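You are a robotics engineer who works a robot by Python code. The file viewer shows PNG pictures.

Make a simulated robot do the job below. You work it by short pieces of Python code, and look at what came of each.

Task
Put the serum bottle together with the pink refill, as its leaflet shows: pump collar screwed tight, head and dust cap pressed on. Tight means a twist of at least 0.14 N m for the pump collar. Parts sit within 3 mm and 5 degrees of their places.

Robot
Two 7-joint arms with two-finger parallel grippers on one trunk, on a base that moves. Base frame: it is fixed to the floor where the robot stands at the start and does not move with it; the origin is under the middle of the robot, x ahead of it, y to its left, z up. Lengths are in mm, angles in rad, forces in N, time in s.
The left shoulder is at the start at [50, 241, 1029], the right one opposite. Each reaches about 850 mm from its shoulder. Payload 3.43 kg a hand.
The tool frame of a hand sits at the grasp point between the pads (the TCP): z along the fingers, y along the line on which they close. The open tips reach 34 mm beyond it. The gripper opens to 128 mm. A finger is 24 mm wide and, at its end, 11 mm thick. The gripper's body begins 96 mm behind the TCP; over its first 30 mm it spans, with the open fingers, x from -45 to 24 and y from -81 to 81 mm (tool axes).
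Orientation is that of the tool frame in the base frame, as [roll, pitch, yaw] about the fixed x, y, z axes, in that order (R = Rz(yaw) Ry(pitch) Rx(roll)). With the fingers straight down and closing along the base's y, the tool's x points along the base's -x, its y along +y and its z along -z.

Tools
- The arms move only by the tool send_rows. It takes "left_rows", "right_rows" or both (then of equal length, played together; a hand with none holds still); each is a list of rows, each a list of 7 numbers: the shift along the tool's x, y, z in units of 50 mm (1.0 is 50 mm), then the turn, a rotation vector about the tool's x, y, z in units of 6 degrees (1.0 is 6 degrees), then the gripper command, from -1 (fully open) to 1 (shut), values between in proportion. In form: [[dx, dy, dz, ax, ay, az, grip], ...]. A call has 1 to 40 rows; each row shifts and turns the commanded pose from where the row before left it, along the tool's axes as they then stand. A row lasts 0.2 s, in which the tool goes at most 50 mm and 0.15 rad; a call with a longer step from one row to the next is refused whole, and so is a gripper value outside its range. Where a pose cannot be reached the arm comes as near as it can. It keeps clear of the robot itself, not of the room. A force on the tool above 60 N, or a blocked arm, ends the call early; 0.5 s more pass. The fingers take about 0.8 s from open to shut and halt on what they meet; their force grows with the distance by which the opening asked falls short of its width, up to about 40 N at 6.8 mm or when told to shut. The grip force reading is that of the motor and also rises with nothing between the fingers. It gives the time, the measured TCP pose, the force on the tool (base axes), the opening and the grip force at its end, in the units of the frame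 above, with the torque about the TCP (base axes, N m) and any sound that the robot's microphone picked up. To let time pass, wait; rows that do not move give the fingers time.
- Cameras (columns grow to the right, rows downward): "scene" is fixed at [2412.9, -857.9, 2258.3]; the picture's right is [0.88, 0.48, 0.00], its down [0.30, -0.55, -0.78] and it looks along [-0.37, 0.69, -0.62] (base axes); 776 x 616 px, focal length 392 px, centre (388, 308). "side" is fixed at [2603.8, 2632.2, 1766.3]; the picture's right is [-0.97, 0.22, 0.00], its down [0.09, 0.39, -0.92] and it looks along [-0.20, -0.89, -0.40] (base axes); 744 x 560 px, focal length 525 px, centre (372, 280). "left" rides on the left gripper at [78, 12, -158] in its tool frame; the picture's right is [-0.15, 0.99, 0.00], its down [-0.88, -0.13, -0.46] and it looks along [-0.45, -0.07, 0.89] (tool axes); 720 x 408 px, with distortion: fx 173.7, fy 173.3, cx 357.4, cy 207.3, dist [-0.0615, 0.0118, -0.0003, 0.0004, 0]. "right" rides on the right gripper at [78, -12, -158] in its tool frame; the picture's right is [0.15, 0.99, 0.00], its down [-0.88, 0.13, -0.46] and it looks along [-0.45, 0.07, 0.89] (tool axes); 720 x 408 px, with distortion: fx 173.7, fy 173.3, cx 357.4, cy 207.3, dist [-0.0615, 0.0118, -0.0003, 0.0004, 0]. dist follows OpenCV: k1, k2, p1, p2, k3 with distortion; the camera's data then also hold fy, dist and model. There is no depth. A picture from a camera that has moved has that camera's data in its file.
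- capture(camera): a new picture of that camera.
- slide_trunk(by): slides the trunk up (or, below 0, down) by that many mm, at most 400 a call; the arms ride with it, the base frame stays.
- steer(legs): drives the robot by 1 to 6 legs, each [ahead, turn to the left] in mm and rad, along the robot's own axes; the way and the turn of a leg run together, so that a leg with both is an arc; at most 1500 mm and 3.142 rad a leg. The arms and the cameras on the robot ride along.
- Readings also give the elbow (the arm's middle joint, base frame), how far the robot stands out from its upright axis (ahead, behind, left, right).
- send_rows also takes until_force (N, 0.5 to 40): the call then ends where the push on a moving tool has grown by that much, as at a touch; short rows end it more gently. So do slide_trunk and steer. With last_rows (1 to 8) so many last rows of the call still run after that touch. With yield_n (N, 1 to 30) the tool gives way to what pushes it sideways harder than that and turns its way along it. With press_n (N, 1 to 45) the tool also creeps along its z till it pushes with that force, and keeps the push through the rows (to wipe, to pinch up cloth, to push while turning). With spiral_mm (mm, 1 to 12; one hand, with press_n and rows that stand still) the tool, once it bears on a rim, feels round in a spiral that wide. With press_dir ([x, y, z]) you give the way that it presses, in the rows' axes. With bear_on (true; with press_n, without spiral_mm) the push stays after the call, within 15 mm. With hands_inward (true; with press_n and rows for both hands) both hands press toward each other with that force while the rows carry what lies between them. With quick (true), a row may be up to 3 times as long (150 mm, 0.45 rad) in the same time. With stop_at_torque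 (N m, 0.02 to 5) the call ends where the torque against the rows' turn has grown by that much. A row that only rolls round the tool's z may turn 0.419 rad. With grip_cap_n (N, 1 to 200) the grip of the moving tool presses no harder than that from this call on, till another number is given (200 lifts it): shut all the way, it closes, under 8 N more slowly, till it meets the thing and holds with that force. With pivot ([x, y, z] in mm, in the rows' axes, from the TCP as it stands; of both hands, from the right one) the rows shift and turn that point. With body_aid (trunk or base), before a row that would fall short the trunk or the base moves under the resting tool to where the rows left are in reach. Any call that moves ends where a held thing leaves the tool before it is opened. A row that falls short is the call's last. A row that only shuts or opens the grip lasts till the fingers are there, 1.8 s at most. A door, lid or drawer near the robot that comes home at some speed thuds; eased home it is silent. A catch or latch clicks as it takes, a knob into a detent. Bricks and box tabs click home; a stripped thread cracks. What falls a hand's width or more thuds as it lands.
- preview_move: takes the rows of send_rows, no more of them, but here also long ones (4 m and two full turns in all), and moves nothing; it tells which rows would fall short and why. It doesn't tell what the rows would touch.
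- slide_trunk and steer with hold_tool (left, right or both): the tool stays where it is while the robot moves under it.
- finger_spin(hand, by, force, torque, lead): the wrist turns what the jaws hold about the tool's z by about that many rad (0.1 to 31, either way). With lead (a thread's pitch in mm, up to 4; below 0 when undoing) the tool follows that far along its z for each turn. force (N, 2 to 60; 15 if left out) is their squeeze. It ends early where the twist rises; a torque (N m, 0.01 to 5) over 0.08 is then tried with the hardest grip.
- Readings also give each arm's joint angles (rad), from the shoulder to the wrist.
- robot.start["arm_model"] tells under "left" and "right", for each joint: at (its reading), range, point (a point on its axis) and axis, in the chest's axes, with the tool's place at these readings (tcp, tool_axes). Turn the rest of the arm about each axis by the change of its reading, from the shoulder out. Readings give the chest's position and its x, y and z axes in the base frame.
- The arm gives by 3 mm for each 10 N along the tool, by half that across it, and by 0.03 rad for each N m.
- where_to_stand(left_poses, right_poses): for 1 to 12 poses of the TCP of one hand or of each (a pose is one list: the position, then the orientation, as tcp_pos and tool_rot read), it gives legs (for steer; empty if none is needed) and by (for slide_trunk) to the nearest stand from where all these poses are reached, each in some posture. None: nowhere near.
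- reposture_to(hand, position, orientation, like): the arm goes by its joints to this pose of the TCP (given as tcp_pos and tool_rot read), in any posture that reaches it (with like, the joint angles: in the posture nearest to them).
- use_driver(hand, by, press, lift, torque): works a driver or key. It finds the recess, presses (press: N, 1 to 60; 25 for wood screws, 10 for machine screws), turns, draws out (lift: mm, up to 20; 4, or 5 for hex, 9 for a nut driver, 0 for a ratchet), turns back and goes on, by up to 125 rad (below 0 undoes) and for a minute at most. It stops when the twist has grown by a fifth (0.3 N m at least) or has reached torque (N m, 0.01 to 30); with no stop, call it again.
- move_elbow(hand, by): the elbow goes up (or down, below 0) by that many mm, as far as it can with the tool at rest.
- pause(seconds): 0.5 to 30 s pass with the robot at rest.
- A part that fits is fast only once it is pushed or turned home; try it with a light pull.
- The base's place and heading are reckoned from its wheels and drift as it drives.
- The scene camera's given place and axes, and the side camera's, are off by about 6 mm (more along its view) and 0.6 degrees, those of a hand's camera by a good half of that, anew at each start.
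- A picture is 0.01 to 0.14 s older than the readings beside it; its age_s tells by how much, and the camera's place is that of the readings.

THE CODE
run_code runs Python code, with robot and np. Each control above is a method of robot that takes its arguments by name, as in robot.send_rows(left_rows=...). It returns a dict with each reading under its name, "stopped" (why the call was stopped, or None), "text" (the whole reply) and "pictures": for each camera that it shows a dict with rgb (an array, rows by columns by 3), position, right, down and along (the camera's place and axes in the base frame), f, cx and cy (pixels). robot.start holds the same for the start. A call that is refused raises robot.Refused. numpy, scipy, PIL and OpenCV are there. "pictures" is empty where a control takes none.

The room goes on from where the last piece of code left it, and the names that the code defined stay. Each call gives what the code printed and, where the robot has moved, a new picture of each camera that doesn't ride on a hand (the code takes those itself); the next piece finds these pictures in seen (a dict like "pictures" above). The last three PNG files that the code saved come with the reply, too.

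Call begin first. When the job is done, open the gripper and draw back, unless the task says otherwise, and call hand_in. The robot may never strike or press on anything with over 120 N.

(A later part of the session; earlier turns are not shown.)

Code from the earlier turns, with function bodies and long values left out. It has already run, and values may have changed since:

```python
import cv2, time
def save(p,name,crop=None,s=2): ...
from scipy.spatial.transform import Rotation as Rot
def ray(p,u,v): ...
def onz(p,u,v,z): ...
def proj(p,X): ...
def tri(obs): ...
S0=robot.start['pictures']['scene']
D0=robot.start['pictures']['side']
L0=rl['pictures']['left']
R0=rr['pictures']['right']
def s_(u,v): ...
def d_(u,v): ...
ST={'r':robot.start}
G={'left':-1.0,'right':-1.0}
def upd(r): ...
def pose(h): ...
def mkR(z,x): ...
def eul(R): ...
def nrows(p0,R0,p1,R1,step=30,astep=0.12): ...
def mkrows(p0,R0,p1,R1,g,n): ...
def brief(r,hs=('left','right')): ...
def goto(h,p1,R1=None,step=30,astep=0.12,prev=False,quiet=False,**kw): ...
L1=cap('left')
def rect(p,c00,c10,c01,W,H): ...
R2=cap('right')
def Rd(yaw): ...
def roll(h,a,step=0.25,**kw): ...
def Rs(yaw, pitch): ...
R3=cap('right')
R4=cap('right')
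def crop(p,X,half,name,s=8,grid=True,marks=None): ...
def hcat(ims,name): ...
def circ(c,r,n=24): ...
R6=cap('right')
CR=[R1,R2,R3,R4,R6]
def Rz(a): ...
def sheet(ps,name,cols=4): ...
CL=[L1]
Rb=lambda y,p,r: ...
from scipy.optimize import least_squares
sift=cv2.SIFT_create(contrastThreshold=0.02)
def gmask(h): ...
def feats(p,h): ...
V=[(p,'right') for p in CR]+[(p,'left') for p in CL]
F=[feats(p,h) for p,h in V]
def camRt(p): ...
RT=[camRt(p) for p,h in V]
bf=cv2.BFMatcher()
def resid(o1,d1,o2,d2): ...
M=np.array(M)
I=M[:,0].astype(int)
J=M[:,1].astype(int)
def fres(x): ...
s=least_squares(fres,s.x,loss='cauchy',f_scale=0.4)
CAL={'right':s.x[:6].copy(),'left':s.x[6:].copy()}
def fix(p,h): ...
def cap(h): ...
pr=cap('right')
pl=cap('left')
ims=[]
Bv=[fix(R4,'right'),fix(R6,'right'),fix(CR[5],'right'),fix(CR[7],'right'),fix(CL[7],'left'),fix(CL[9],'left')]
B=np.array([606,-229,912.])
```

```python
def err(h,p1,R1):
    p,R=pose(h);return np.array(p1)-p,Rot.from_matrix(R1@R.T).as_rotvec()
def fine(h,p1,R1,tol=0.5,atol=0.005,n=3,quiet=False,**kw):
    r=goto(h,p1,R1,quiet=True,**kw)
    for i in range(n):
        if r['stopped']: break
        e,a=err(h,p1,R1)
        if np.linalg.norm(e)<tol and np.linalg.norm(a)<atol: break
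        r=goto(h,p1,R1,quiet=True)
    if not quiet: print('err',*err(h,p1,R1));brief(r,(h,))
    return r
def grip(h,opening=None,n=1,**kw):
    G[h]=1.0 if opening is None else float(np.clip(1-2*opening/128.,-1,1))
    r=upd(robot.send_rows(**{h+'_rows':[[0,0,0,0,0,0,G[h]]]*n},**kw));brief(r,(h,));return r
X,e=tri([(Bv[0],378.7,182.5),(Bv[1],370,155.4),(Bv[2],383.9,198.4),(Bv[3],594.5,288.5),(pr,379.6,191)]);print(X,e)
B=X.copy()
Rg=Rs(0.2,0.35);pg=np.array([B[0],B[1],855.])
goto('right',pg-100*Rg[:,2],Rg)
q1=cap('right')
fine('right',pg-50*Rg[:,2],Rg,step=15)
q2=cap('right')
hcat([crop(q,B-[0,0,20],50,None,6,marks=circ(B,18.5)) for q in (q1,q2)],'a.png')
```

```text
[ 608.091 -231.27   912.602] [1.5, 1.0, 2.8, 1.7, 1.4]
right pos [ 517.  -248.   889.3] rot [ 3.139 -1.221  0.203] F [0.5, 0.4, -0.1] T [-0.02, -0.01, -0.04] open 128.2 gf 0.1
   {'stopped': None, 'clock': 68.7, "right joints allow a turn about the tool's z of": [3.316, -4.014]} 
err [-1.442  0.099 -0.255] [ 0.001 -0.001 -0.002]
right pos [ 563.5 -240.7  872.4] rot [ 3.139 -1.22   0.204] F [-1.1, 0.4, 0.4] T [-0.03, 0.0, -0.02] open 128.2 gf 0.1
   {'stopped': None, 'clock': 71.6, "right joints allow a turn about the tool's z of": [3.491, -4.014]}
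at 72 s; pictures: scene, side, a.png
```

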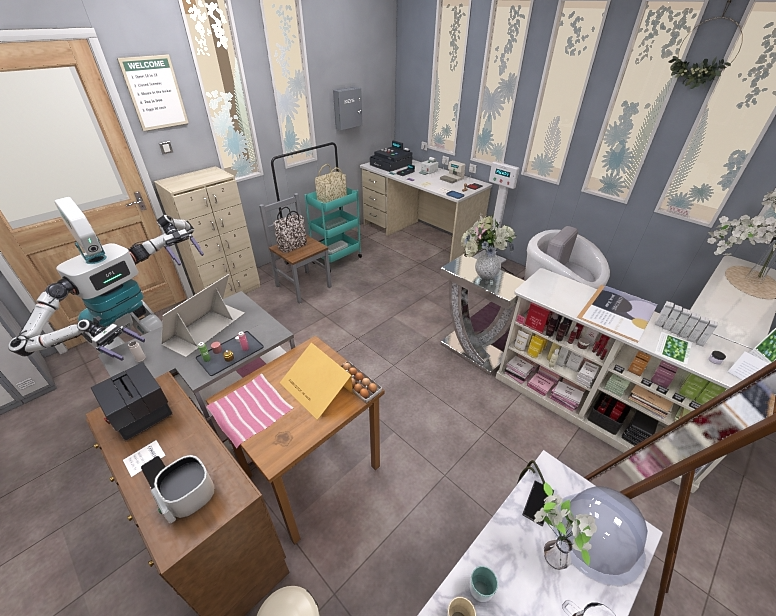

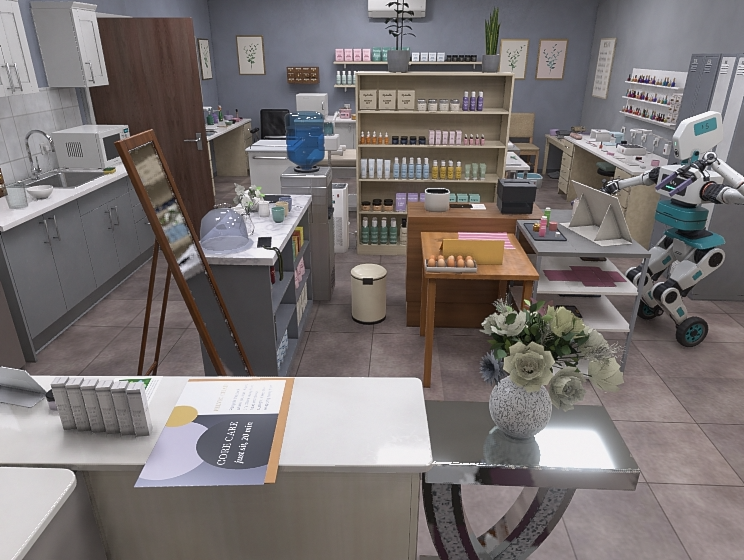

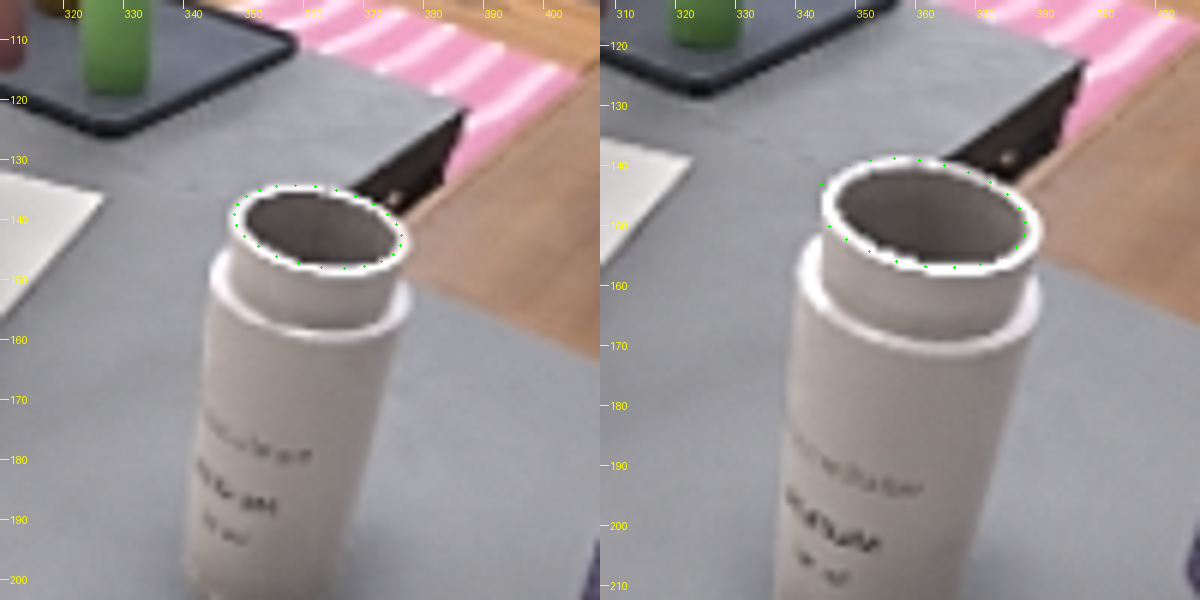

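```python
pg=np.array([608.,-232.,855.])
fine('right',pg,Rg,step=12)
q3=cap('right')
grip('right',60)
grip('right',None,grip_cap_n=20)
q4=cap('right')
hcat([crop(q,B-[0,0,20],60,None,6,marks=circ(B,18.5)) for q in (q3,q4)],'a.png')
```

```text
err [ 0.1 -1.2 -1. ] [ 0.001  0.003 -0.001]
right pos [ 607.9 -230.8  856. ] rot [ 3.137 -1.224  0.205] F [0.4, -0.9, 0.2] T [0.0, 0.02, 0.03] open 128.2 gf 0.2
   {'stopped': None, 'clock': 74.4, "right joints allow a turn about the tool's z of": [3.491, -3.84]} 
right pos [ 607.7 -231.   856.2] rot [ 3.137 -1.224  0.205] F [-0.1, 0.3, 0.0] T [0.01, -0.01, -0.01] open 60.0 gf 0.0
   {'stopped': None, 'clock': 75.4, "right joints allow a turn about the tool's z of": [3.491, -3.84]} 
right pos [ 607.7 -230.9  856.2] rot [-3.132 -1.22   0.19 ] F [-0.3, 1.1, 0.2] T [-0.03, 0.03, -0.02] open 45.2 gf 19.0
   {'stopped': None, 'clock': 76.4, "right joints allow a turn about the tool's z of": [3.491, -3.84]}
at 76 s; pictures: scene, side, a.png
```

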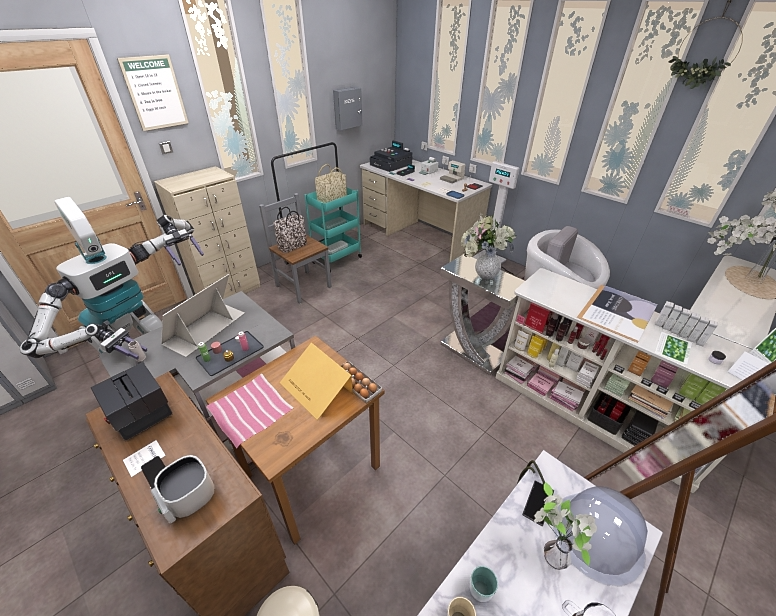

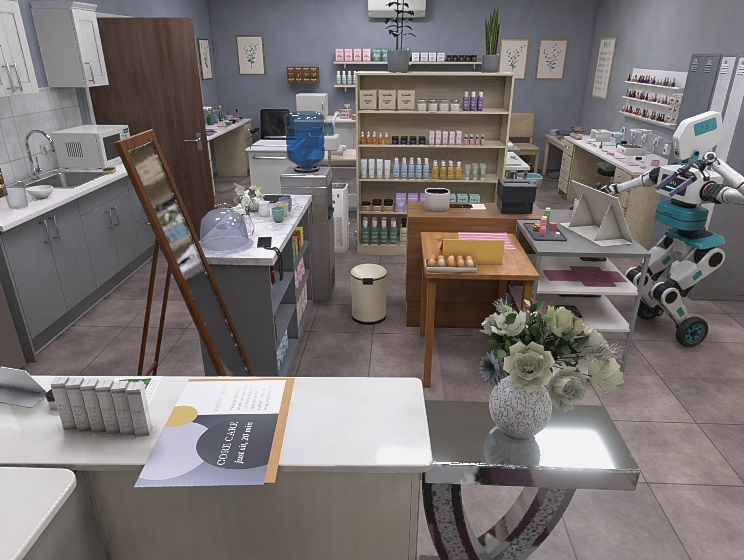

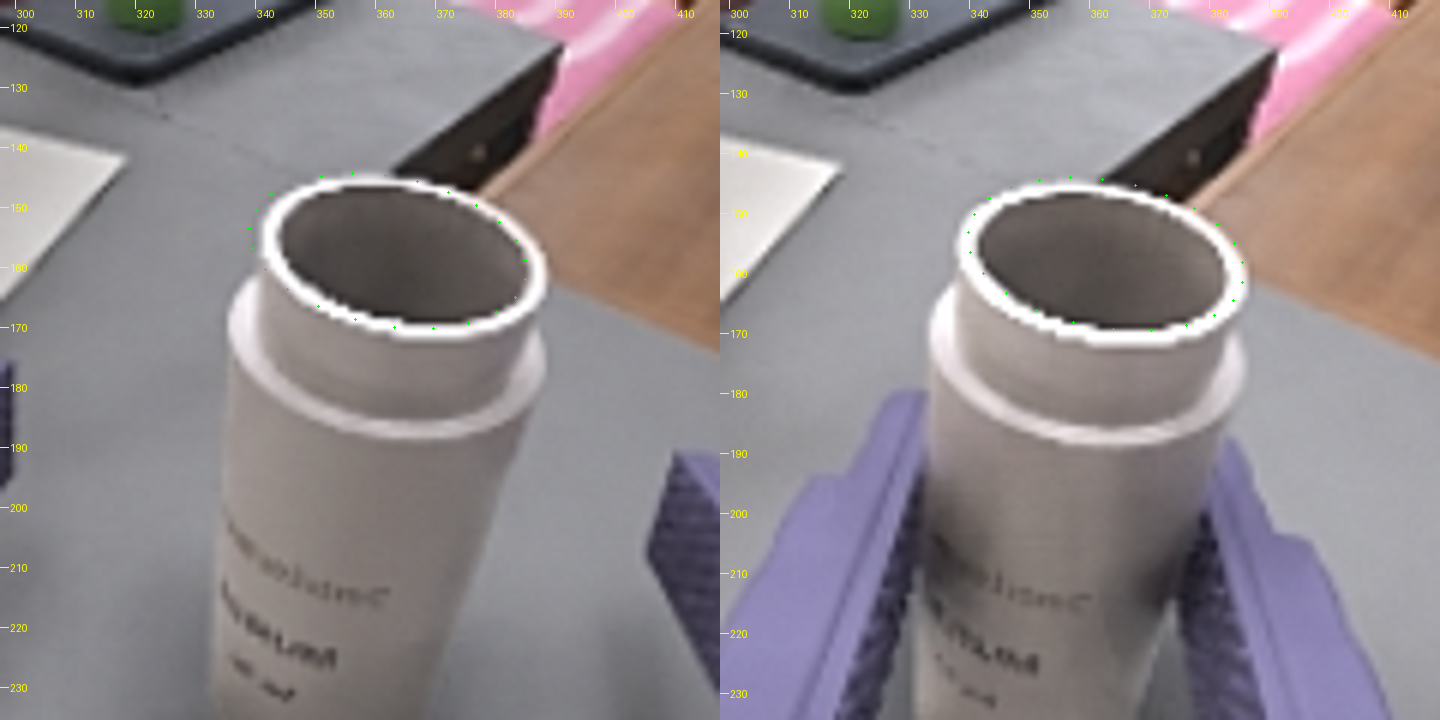

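```python
GR=pose('right');print(GR)
p,R=GR
goto('right',p+[0,0,40],R,step=10)
goto('right',[480,-200,1020],Rs(0.3,0.35),step=25)
goto('right',[450,-90,1040],Rs(0.6,0.35),step=25)
goto('left',[400,230,1130],Rb(-0.2,1.2,0))
for n,(u,v,z) in {'door bottom':(66,351,0),'door bottom2':(165,305,0),'grey locker':(53,394,0),'grey locker2':(0,415,0)}.items(): print(n,onz(S0,u,v,z))
print(onz(L0,358,55,100),onz(R0,356,55,100),onz(D0,690,347,0))
print(ST['r']['text'])
save(cap('right'),'r.png',s=1.5)
```

```text
(array([ 607.7, -230.9,  856.2]), array([[ 0.337,  0.198,  0.92 ],
       [ 0.065, -0.98 ,  0.187],
       [ 0.939, -0.003, -0.344]]))
right pos [ 608.  -230.4  895.7] rot [-3.131 -1.219  0.192] F [0.4, -0.3, -1.3] T [0.03, -0.01, -0.04] open 45.2 gf 18.9
   {'stopped': None, 'clock': 77.6, "right joints allow a turn about the tool's z of": [3.316, -4.363]} 
right pos [ 479.5 -202.1 1019.4] rot [ 3.134 -1.215  0.309] F [-0.4, -0.7, -1.1] T [0.0, 0.0, -0.01] open 45.2 gf 19.3
   {'stopped': None, 'clock': 79.8, "right joints allow a turn about the tool's z of": [3.142, -4.014]} 
right pos [ 450.1  -88.8 1042.1] rot [-3.13  -1.22   0.586] F [-0.2, 0.2, -1.0] T [-0.01, 0.0, 0.01] open 45.2 gf 19.2
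   {'stopped': None, 'clock': 81.4, "right joints allow a turn about the tool's z of": [2.967, -4.189]} 
left pos [ 400.3  230.7 1128.6] rot [-3.137  0.371  2.946] F [0.1, -0.9, 0.3] T [0.03, -0.01, -0.02] open 128.1 gf 0.0
   {'stopped': None, 'clock': 82.9, "left joints allow a turn about the tool's z of": [3.84, -2.269]} 
door bottom [-980.836  -95.942    0.   ]
door bottom2 [-799.559  694.213    0.   ]
grey locker [-603.854 -394.202    0.   ]
grey locker2 [-731.146 -670.54     0.   ]
[-68.094 220.618 100.   ] [ -79.014 -237.281  100.   ] [-64.118 218.47    0.   ]
clock: 82.9
left_tcp_pos: [400.3, 230.7, 1128.6]
left_tool_rot: [-3.137, 0.371, 2.946]
left_force: [0.1, -0.9, 0.3]
left_torque: [0.03, -0.01, -0.02]
left_opening: 128.1
left_grip_force: 0.0
left_joint angles: [2.318, 0.878, -1.401, 1.773, 1.972, -1.902, 0.82]
left_elbow: [205.1, 468.6, 1176.1]
right_tcp_pos: [450.3, -88.5, 1042.1]
right_tool_rot: [-3.132, -1.22, 0.586]
right_force: [0.3, 0.7, -2.0]
right_torque: [0.01, -0.02, 0.01]
right_opening: 45.2
right_grip_force: 18.7
right_joint angles: [1.147, 0.834, -0.663, 2.473, -2.224, 1.33, 0.815]
right_elbow: [254.5, -461.2, 953.8]
left joints allow a turn about the tool's z of: [3.84, -2.269]
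trunk travel left (down, up): [-200.0, 201.0]
robot x, y, heading: [1.7, -2.0, -0.002]
stands out: [499.0, 280.0, 534.0, 533.0]
chest position: [-0.4, 0.6, 1028.1]
chest axes: [[1.0, 0.0, -0.0002], [0.0, 1.0, -0.0003], [0.0002, 0.0003, 1.0]]
at 83 s; pictures: scene, side, r.png
```

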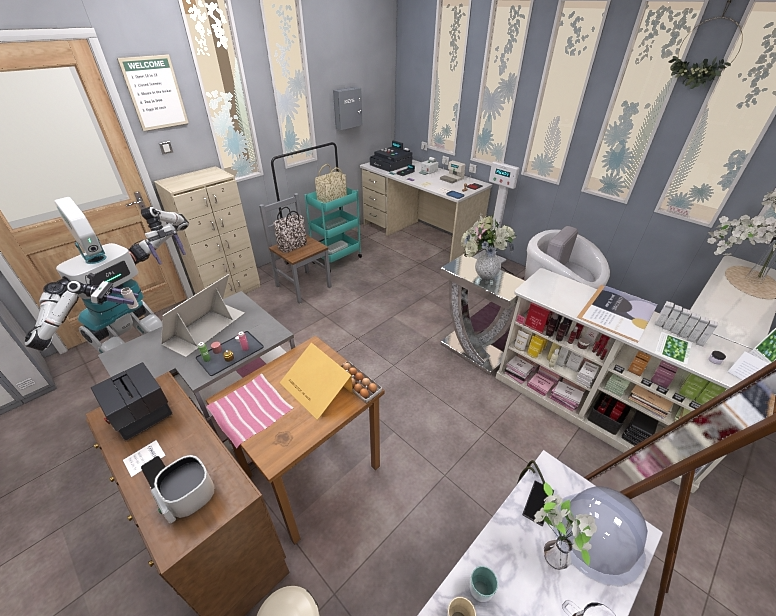

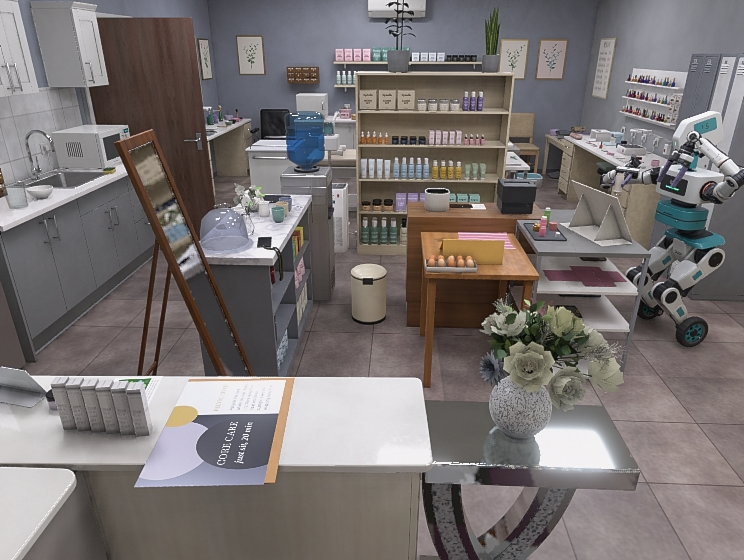

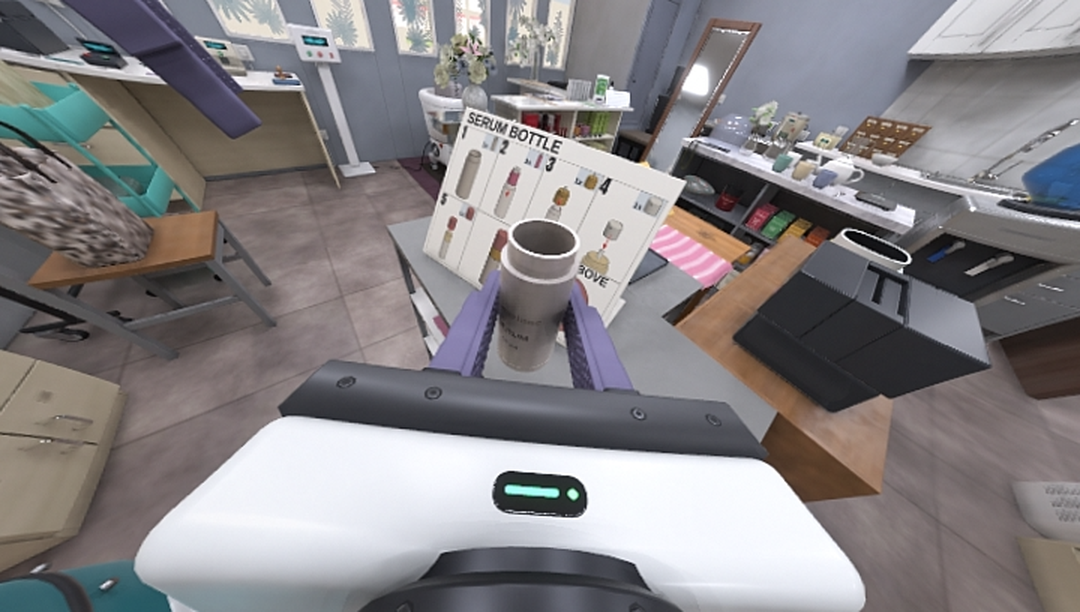

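```python
r=upd(robot.slide_trunk(by=190));brief(r)
def base(): 
    x,y,h=ST['r']['robot x, y, heading'];return np.array([x,y]),h
def wrap(a): return (a+np.pi)%(2*np.pi)-np.pi
def drive_to(p,hd=None):
    b,h=base();d=np.array(p)-b;a=np.arctan2(d[1],d[0])
    legs=[[0,float(wrap(a-h))],[float(np.linalg.norm(d)),0]]
    if hd is not None: legs.append([0,float(wrap(hd-a))])
    r=upd(robot.steer(legs=legs));brief(r);print(r['robot x, y, heading']);return r
drive_to([310,830])
```

```text
left pos [ 401.5  231.  1318.5] rot [-3.137  0.373  2.944] F [-0.4, 0.7, -0.4] T [0.01, 0.02, -0.02] open 128.1 gf 0.0
right pos [ 450.2  -89.4 1229.6] rot [-3.13  -1.22   0.584] F [0.0, -0.8, -0.6] T [-0.04, 0.04, 0.02] open 45.2 gf 19.7
   {'stopped': None, 'clock': 85.7} 
left pos [ 221.3 1289.1 1319. ] rot [-3.138  0.374 -2.108] F [-0.2, 0.0, 0.7] T [0.03, -0.04, 0.02] open 128.1 gf 0.1
right pos [ 537.5 1230.4 1232.4] rot [-3.137 -1.222  1.832] F [0.2, 0.4, -2.2] T [-0.01, 0.01, 0.02] open 45.2 gf 19.1
   {'stopped': None, 'clock': 93.4} 
[305.5, 836.1, 1.233]
at 93 s; pictures: scene, side
```

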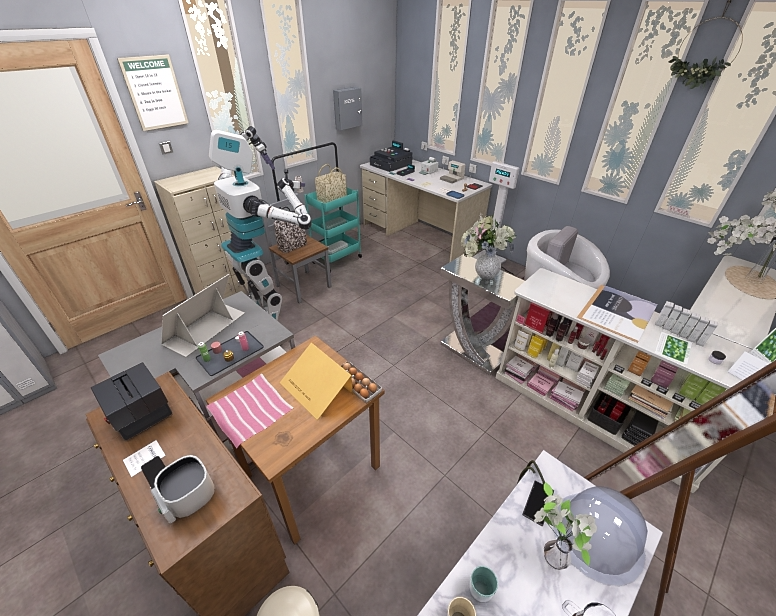

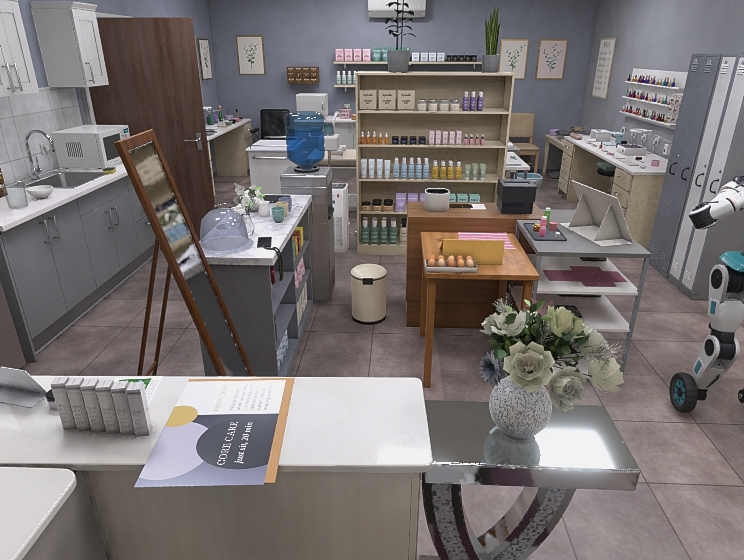

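```python
drive_to([1075,885],-1.862)
ql=cap('left');qr=cap('right');save(ql,'l.png');save(qr,'r.png')
```

```text
left pos [1196.8  438.4 1319.1] rot [-3.138  0.372  1.107] F [0.1, 0.1, 0.5] T [0.01, 0.01, 0.0] open 128.1 gf 0.0
right pos [ 876.8  474.9 1231.1] rot [-3.138 -1.223 -1.237] F [0.0, 0.3, -1.8] T [0.01, -0.02, 0.04] open 45.2 gf 19.2
   {'stopped': None, 'clock': 105.2} 
[1080.7, 887.5, -1.835]
at 105 s; pictures: scene, side, l.png, r.png
```

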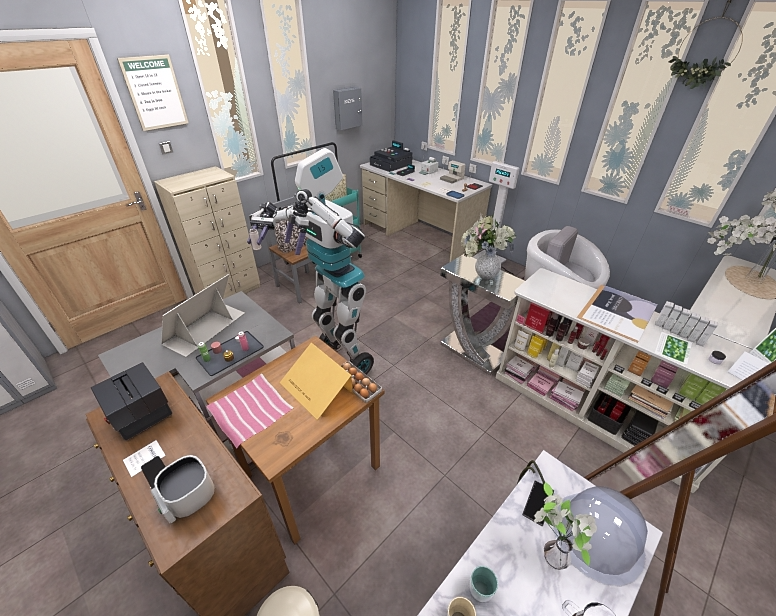

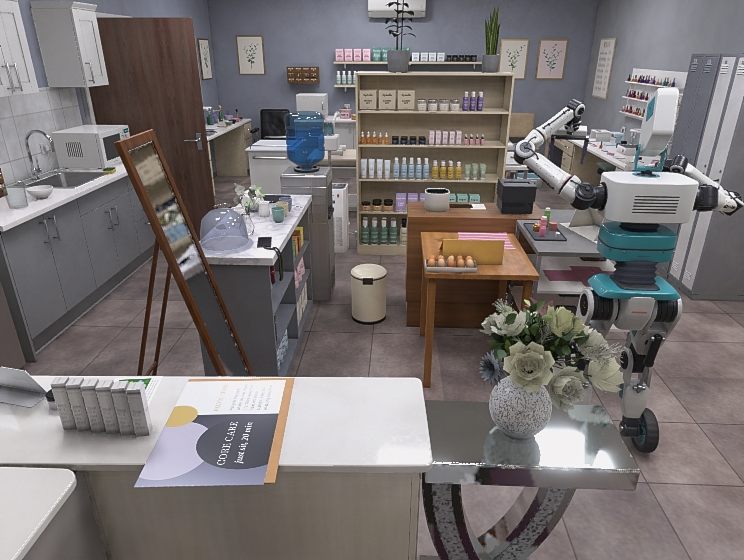

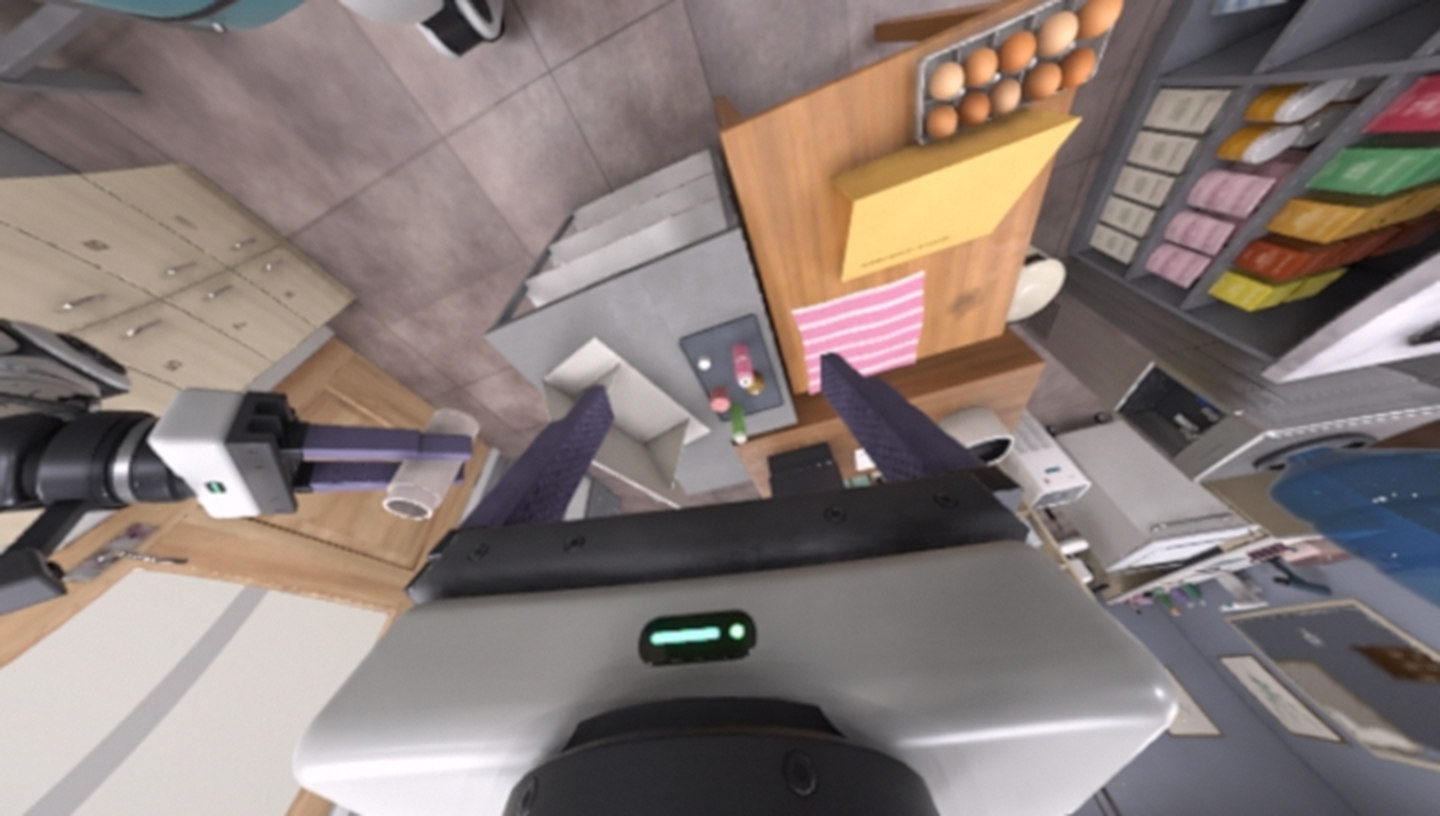

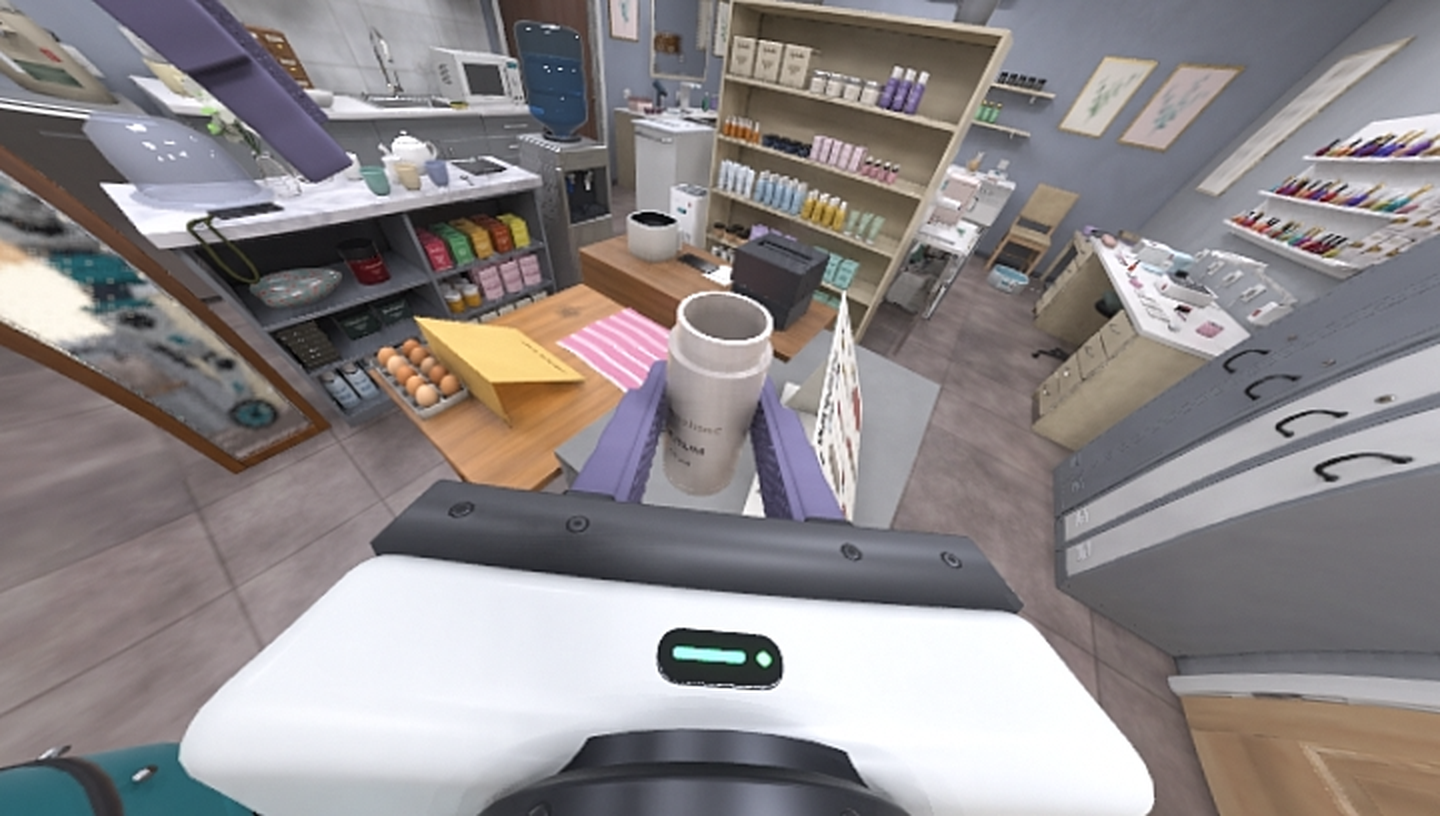

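```python
def torob(X):
    b,h=base();d=np.array(X[:2])-b;return np.array([d[0]*np.cos(h)+d[1]*np.sin(h),-d[0]*np.sin(h)+d[1]*np.cos(h),X[2]])
def fromrob(x,y,z):
    b,h=base();return np.array([b[0]+x*np.cos(h)-y*np.sin(h),b[1]+x*np.sin(h)+y*np.cos(h),z])
for n,(u,v,z) in {'farL':(370,113,800),'nearL':(243,167,800),'wood':(360,65.5,720),'woodleg':(358,49,0),'leafbase':(298,169,803),'pink':(373.5,191,917),'cap':(360,202,850),'head':(352,181.5,828),'collar':(378,192,845),'knee':(226,27,455),'shelf':(356,74,100)}.items():
    X=onz(ql,u,v,z);print(n,X,torob(X))
X=onz(qr,277,226,800);print(X,torob(X))
X=onz(qr,422,145,1065);print(X,torob(X))
```

```text
farL [1209.946  322.748  800.   ] [511.404 272.241 800.   ]
nearL [652.127 458.788 800.   ] [ 525.754 -301.748  800.   ]
wood [1254.922  444.141  720.   ] [382.478 283.956 720.   ]
woodleg [1279.377  411.951    0.   ] [407.165 315.968   0.   ]
leafbase [833.428 309.33  803.   ] [622.681 -87.708 803.   ]
pink [1073.521   93.603  917.   ] [768.225 200.389 917.   ]
cap [957.259  11.09  850.   ] [878.235 109.709 850.   ]
head [991.733 126.53  828.   ] [757.797 112.84  828.   ]
collar [1060.89    11.545  845.   ] [850.733 209.625 845.   ]
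knee [886.143 817.261 455.   ] [ 118.609 -169.464  455.   ]
shelf [1198.432  325.723  100.   ] [511.539 260.35  100.   ]
[1200.706  326.952  800.   ] [509.759 262.224 800.   ]
[ 806.43 -108.44 1065.  ] [1033.005   -4.672 1065.   ]
at 105 s; pictures: none, as the robot has not moved
```

```python
r=upd(robot.steer(legs=[[0,-0.025],[260,0]]));brief(r);print(r['robot x, y, heading'])
ql=cap('left');save(ql,'l.png')
print(r['text'])
```

```text
left pos [1118.9  211.2 1318.5] rot [-3.14   0.372  1.084] F [0.7, 0.1, 0.0] T [-0.03, 0.01, 0.04] open 128.1 gf 0.1
right pos [ 798.9  254.7 1230.7] rot [-3.137 -1.224 -1.258] F [-0.7, -0.3, -0.4] T [0.0, 0.0, 0.01] open 45.2 gf 19.0
   {'stopped': "stopped in leg 2: the robot was blocked (the scanner: something stands in the base's way); the commanded pose is now the measured one", 'clock': 111.9, 'stops so far': 1, 'stopped in leg 2': "the robot was blocked (the scanner: something stands in the base's way); the commanded pose is now the measured one"} clock: 111.9
[1012.7, 663.6, -1.858]
clock: 111.9
left_tcp_pos: [1118.9, 211.2, 1318.5]
left_tool_rot: [-3.14, 0.372, 1.084]
left_force: [0.7, 0.1, 0.0]
left_torque: [-0.03, 0.01, 0.04]
left_opening: 128.1
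left_grip_force: 0.1
left_joint angles: [2.323, 0.88, -1.407, 1.773, 1.972, -1.897, 0.817]
left_elbow: [1403.7, 331.2, 1367.2]
right_tcp_pos: [798.9, 254.7, 1230.7]
right_tool_rot: [-3.137, -1.224, -1.258]
right_force: [-0.7, -0.3, -0.4]
right_torque: [0.0, 0.0, 0.01]
right_opening: 45.2
right_grip_force: 19.0
right_joint angles: [1.145, 0.843, -0.663, 2.473, -2.218, 1.316, 0.81]
right_elbow: [496.1, 549.1, 1143.2]
trunk travel left (down, up): [-389.0, 12.0]
robot x, y, heading: [1012.7, 663.6, -1.858]
stands out: [499.0, 280.0, 533.0, 535.0]
chest position: [1012.6, 660.4, 1217.7]
chest axes: [[-0.2847, -0.9586, -0.0001], [0.9586, -0.2847, 0.0], [0.0, -0.0001, 1.0]]
stops so far: 1
stopped in leg 2: the robot was blocked (the scanner: something stands in the base's way); the commanded pose is now the measured one
at 112 s; pictures: scene, side, l.png
```

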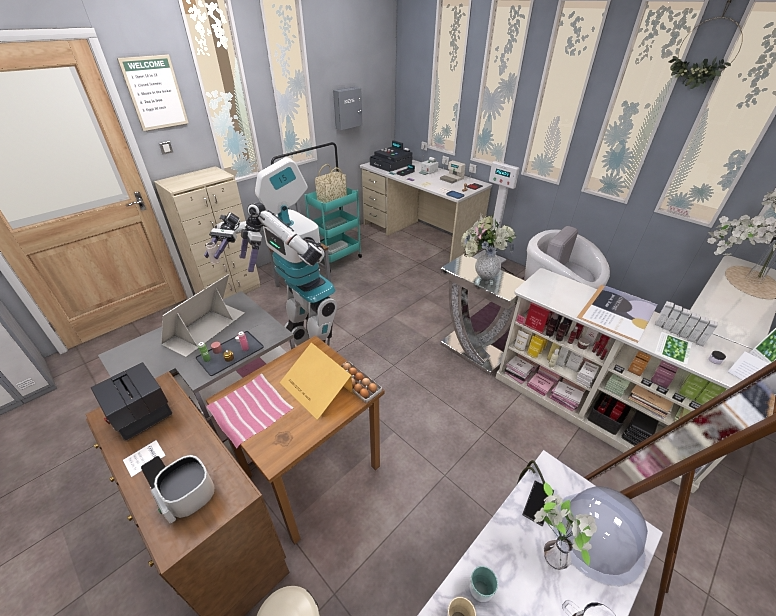

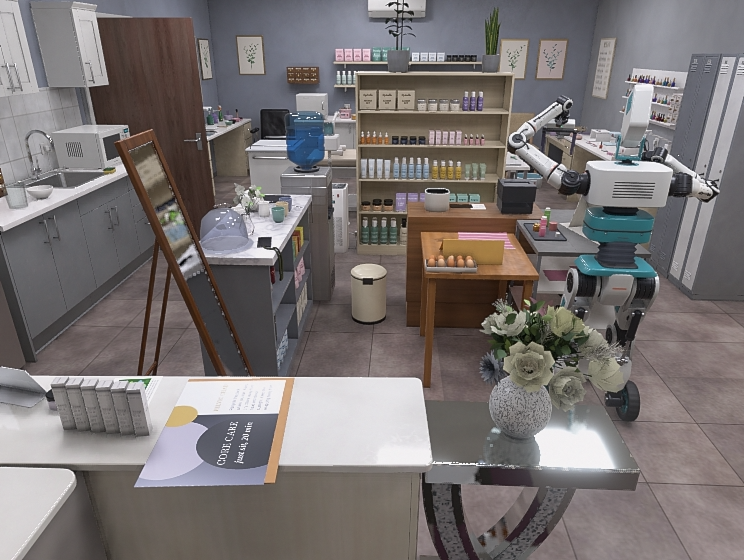

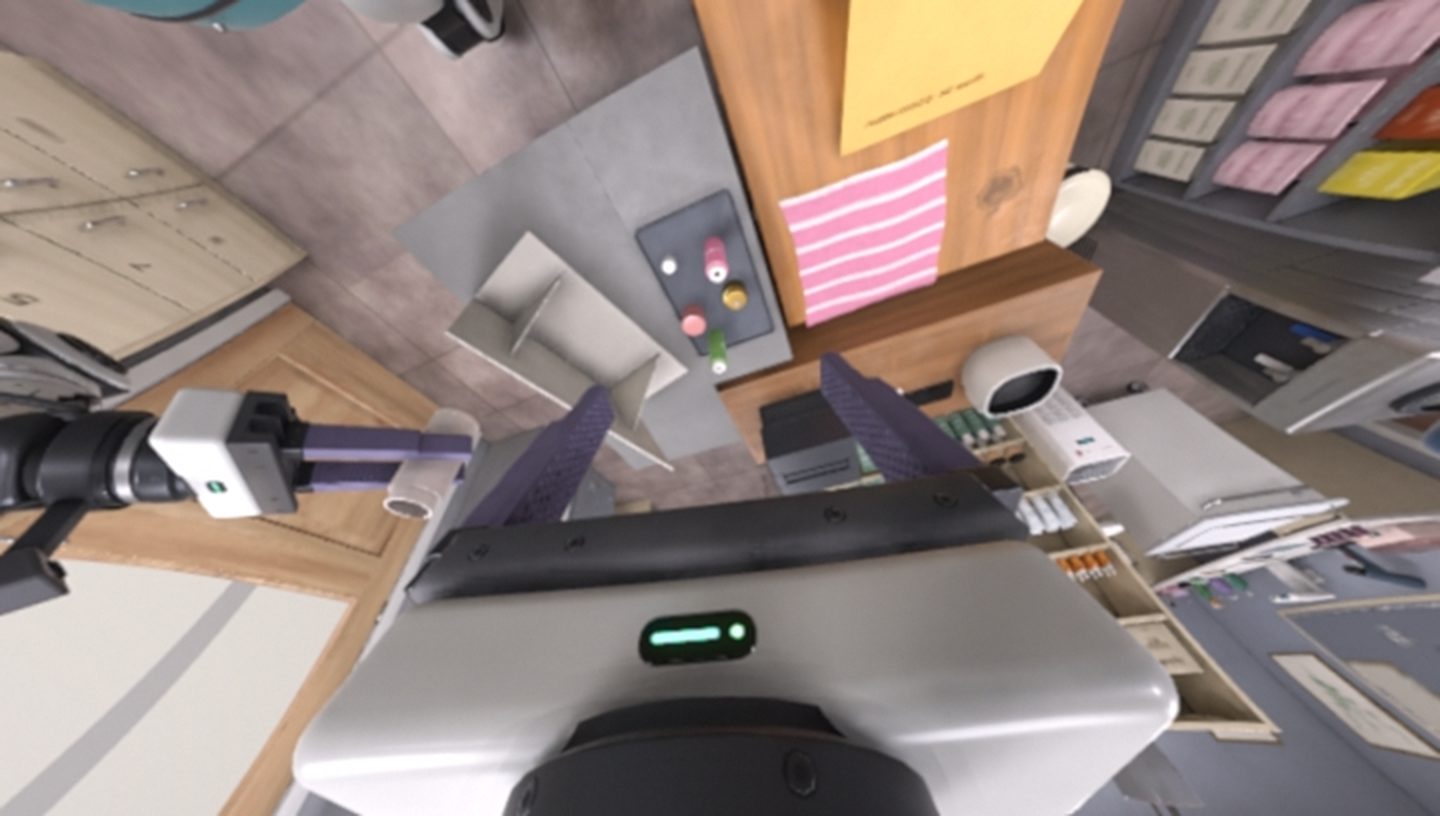

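```python
WB,WH=base();WR=Rz(WH);WT=np.array([WB[0],WB[1],0.])
def pose(h):
    r=ST['r'];return WR.T@(np.array(r[h+'_tcp_pos'],float)-WT),WR.T@Rot.from_euler('xyz',r[h+'_tool_rot']).as_matrix()
def tow(q):
    q=dict(q);q['position']=WR.T@(np.array(q['position'])-WT)
    for k in('right','down','along'): q[k]=WR.T@np.array(q[k])
    return q
def cap(h):
    r=robot.capture(camera=h);q=tow(fix(r['pictures'][h],h));q['tool']=pose(h);q['L']=pose('left');q['R']=pose('right');return q
def toB(p,R): return list(map(float,WR@np.array(p,float)+WT)),eul(WR@R)
def brief(r,hs=('left','right')):
    for h in hs:
        p,R=pose(h)
        print(h,'p',np.round(p,1),'z',np.round(R[:,2],3),'x',np.round(R[:,0],2),'F',np.round(WR.T@r[h+'_force'],1),'T',np.round(WR.T@r[h+'_torque'],2),'open',r[h+'_opening'],'gf',r[h+'_grip_force'])
    ex={k:v for k,v in r.items() if (not k.startswith(('left_','right_')) or k[-5:] not in('p_pos','l_rot','force','orque','ening','ngles','elbow')) and k not in('text','pictures','chest axes','stands out','trunk travel left (down, up)','chest position','robot x, y, heading','stops so far')}
    print('  ',ex)
def joints():
    r=ST['r']
    for h in('left','right'): print(h,r[h+'_joint angles'],'elbow',WR.T@(np.array(r[h+'_elbow'])-WT))
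    print('chest',WR.T@(np.array(r['chest position'])-WT),r['robot x, y, heading'])
ql=cap('left')
for n,(u,v,z) in {'farL':(348.5,23,800),'nearL':(196,116,800),'leafbase':(264,116,803),'leafbaseR':(343,185,803),'leaftopL':(223,166.5,1065),'leaftopR':(336,234,1065),'pink':(358,136.5,917),'green':(359.5,184,917),'cap':(347,162,850),'head':(334.5,132.5,828),'collar':(368,149,845),'tray1':(318,116,806),'tray2':(362,94,806)}.items():
    print(n,onz(ql,u,v,z))
brief(ST['r']);joints()
```

```text
farL [274.759 283.414 800.   ]
nearL [ 302.806 -290.808  800.   ]
leafbase [390.253 -72.638 803.   ]
leafbaseR [783.108  60.683 803.   ]
leaftopL [ 402.616 -111.288 1065.   ]
leaftopR [ 795.663   24.7   1065.   ]
pink [524.232 217.334 917.   ]
green [711.739 159.981 917.   ]
cap [640.754 136.102 850.   ]
head [522.519 134.625 828.   ]
collar [618.816 230.053 845.   ]
tray1 [457.031 100.888 806.   ]
tray2 [444.65  265.294 806.   ]
left p [ 403.8  230.  1318.5] z [ 0.356 -0.074 -0.932] x [-0.91  0.18 -0.36] F [-0.3  0.6  0. ] T [-0.   -0.03  0.04] open 128.1 gf 0.1
right p [ 452.7  -89.2 1230.7] z [ 0.774  0.535 -0.34 ] x [0.28 0.19 0.94] F [ 0.5 -0.6 -0.4] T [0.   0.   0.01] open 45.2 gf 19.0
   {'stopped': "stopped in leg 2: the robot was blocked (the scanner: something stands in the base's way); the commanded pose is now the measured one", 'clock': 111.9, 'stopped in leg 2': "the robot was blocked (the scanner: something stands in the base's way); the commanded pose is now the measured one"}
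left [2.323, 0.88, -1.407, 1.773, 1.972, -1.897, 0.817] elbow [ 208.026  469.144 1367.2  ]
right [1.145, 0.843, -0.663, 2.473, -2.218, 1.316, 0.81] elbow [ 256.148 -463.005 1143.2  ]
chest [   3.097    0.811 1217.7  ] [1012.7, 663.6, -1.858]
at 112 s; pictures: none, as the robot has not moved
```

```python
def Rd(yaw,tilt=0):  # fingers down, camera (tool x) toward yaw+pi ; tilt leans fingers toward yaw
    return mkR([np.sin(tilt)*np.cos(yaw),np.sin(tilt)*np.sin(yaw),-np.cos(tilt)],[-np.cos(yaw),-np.sin(yaw),0])
# bottle-upright orientation of right hand for a given yaw
Rg0=GR[1];yaw0=np.arctan2(Rg0[1,2],Rg0[0,2])
def Rh(yaw): return Rz(yaw-yaw0)@Rg0
goto('left',[520,330,1300],Rd(0,0.1))
goto('right',[360,90,1200],Rh(1.0),step=25)
r=upd(robot.slide_trunk(by=-90));brief(r)
goto('right',[370,130,960],Rh(1.0),prev=True)
joints()
```

```text
left p [ 520.4  331.2 1299.6] z [ 0.095 -0.004 -0.995] x [-1.    0.   -0.09] F [-1.1  0.4  0.2] T [ 0.01  0.   -0.02] open 128.1 gf 0.1
   {'stopped': None, 'clock': 113.5, "left joints allow a turn about the tool's z of": [3.316, -2.793]}
right p [ 361.6   90.4 1200.2] z [ 0.511  0.787 -0.346] x [0.19 0.29 0.94] F [-0.6 -0.1 -0.4] T [ 0.   -0.01 -0.01] open 45.2 gf 19.1
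   {'stopped': None, 'clock': 115.7, "right joints allow a turn about the tool's z of": [2.618, -5.061]}
left p [ 518.7  330.2 1208.5] z [ 0.101 -0.002 -0.995] x [-0.99  0.   -0.1 ] F [-0.1 -0.6 -0.4] T [-0.01  0.01  0.02] open 128.1 gf 0.0
right p [ 359.9   90.3 1110.4] z [ 0.511  0.787 -0.346] x [0.19 0.29 0.94] F [-0.1 -0.3 -2.3] T [-0.01  0.05 -0.01] open 45.2 gf 19.1
   {'stopped': None, 'clock': 117.4}
right hand would fall short: row 6 (row 6: joint 5 at its end (1 is at the shoulder); short by 8.0 mm and 0.0 rad; another posture of the arm reaches the last pose; with body_aid the robot looks for a place from which the rows are in reach)
left [2.327, 0.654, -1.854, 1.03, 1.953, -1.944, 0.372] elbow [ 246.188  413.37  1303.5  ]
right [1.204, 0.356, -0.99, 2.445, -2.426, 1.332, 0.855] elbow [ 334.63  -330.861 1036.8  ]
chest [   3.448   -0.024 1129.8  ] [1012.7, 663.6, -1.858]
at 117 s; pictures: scene, side
```

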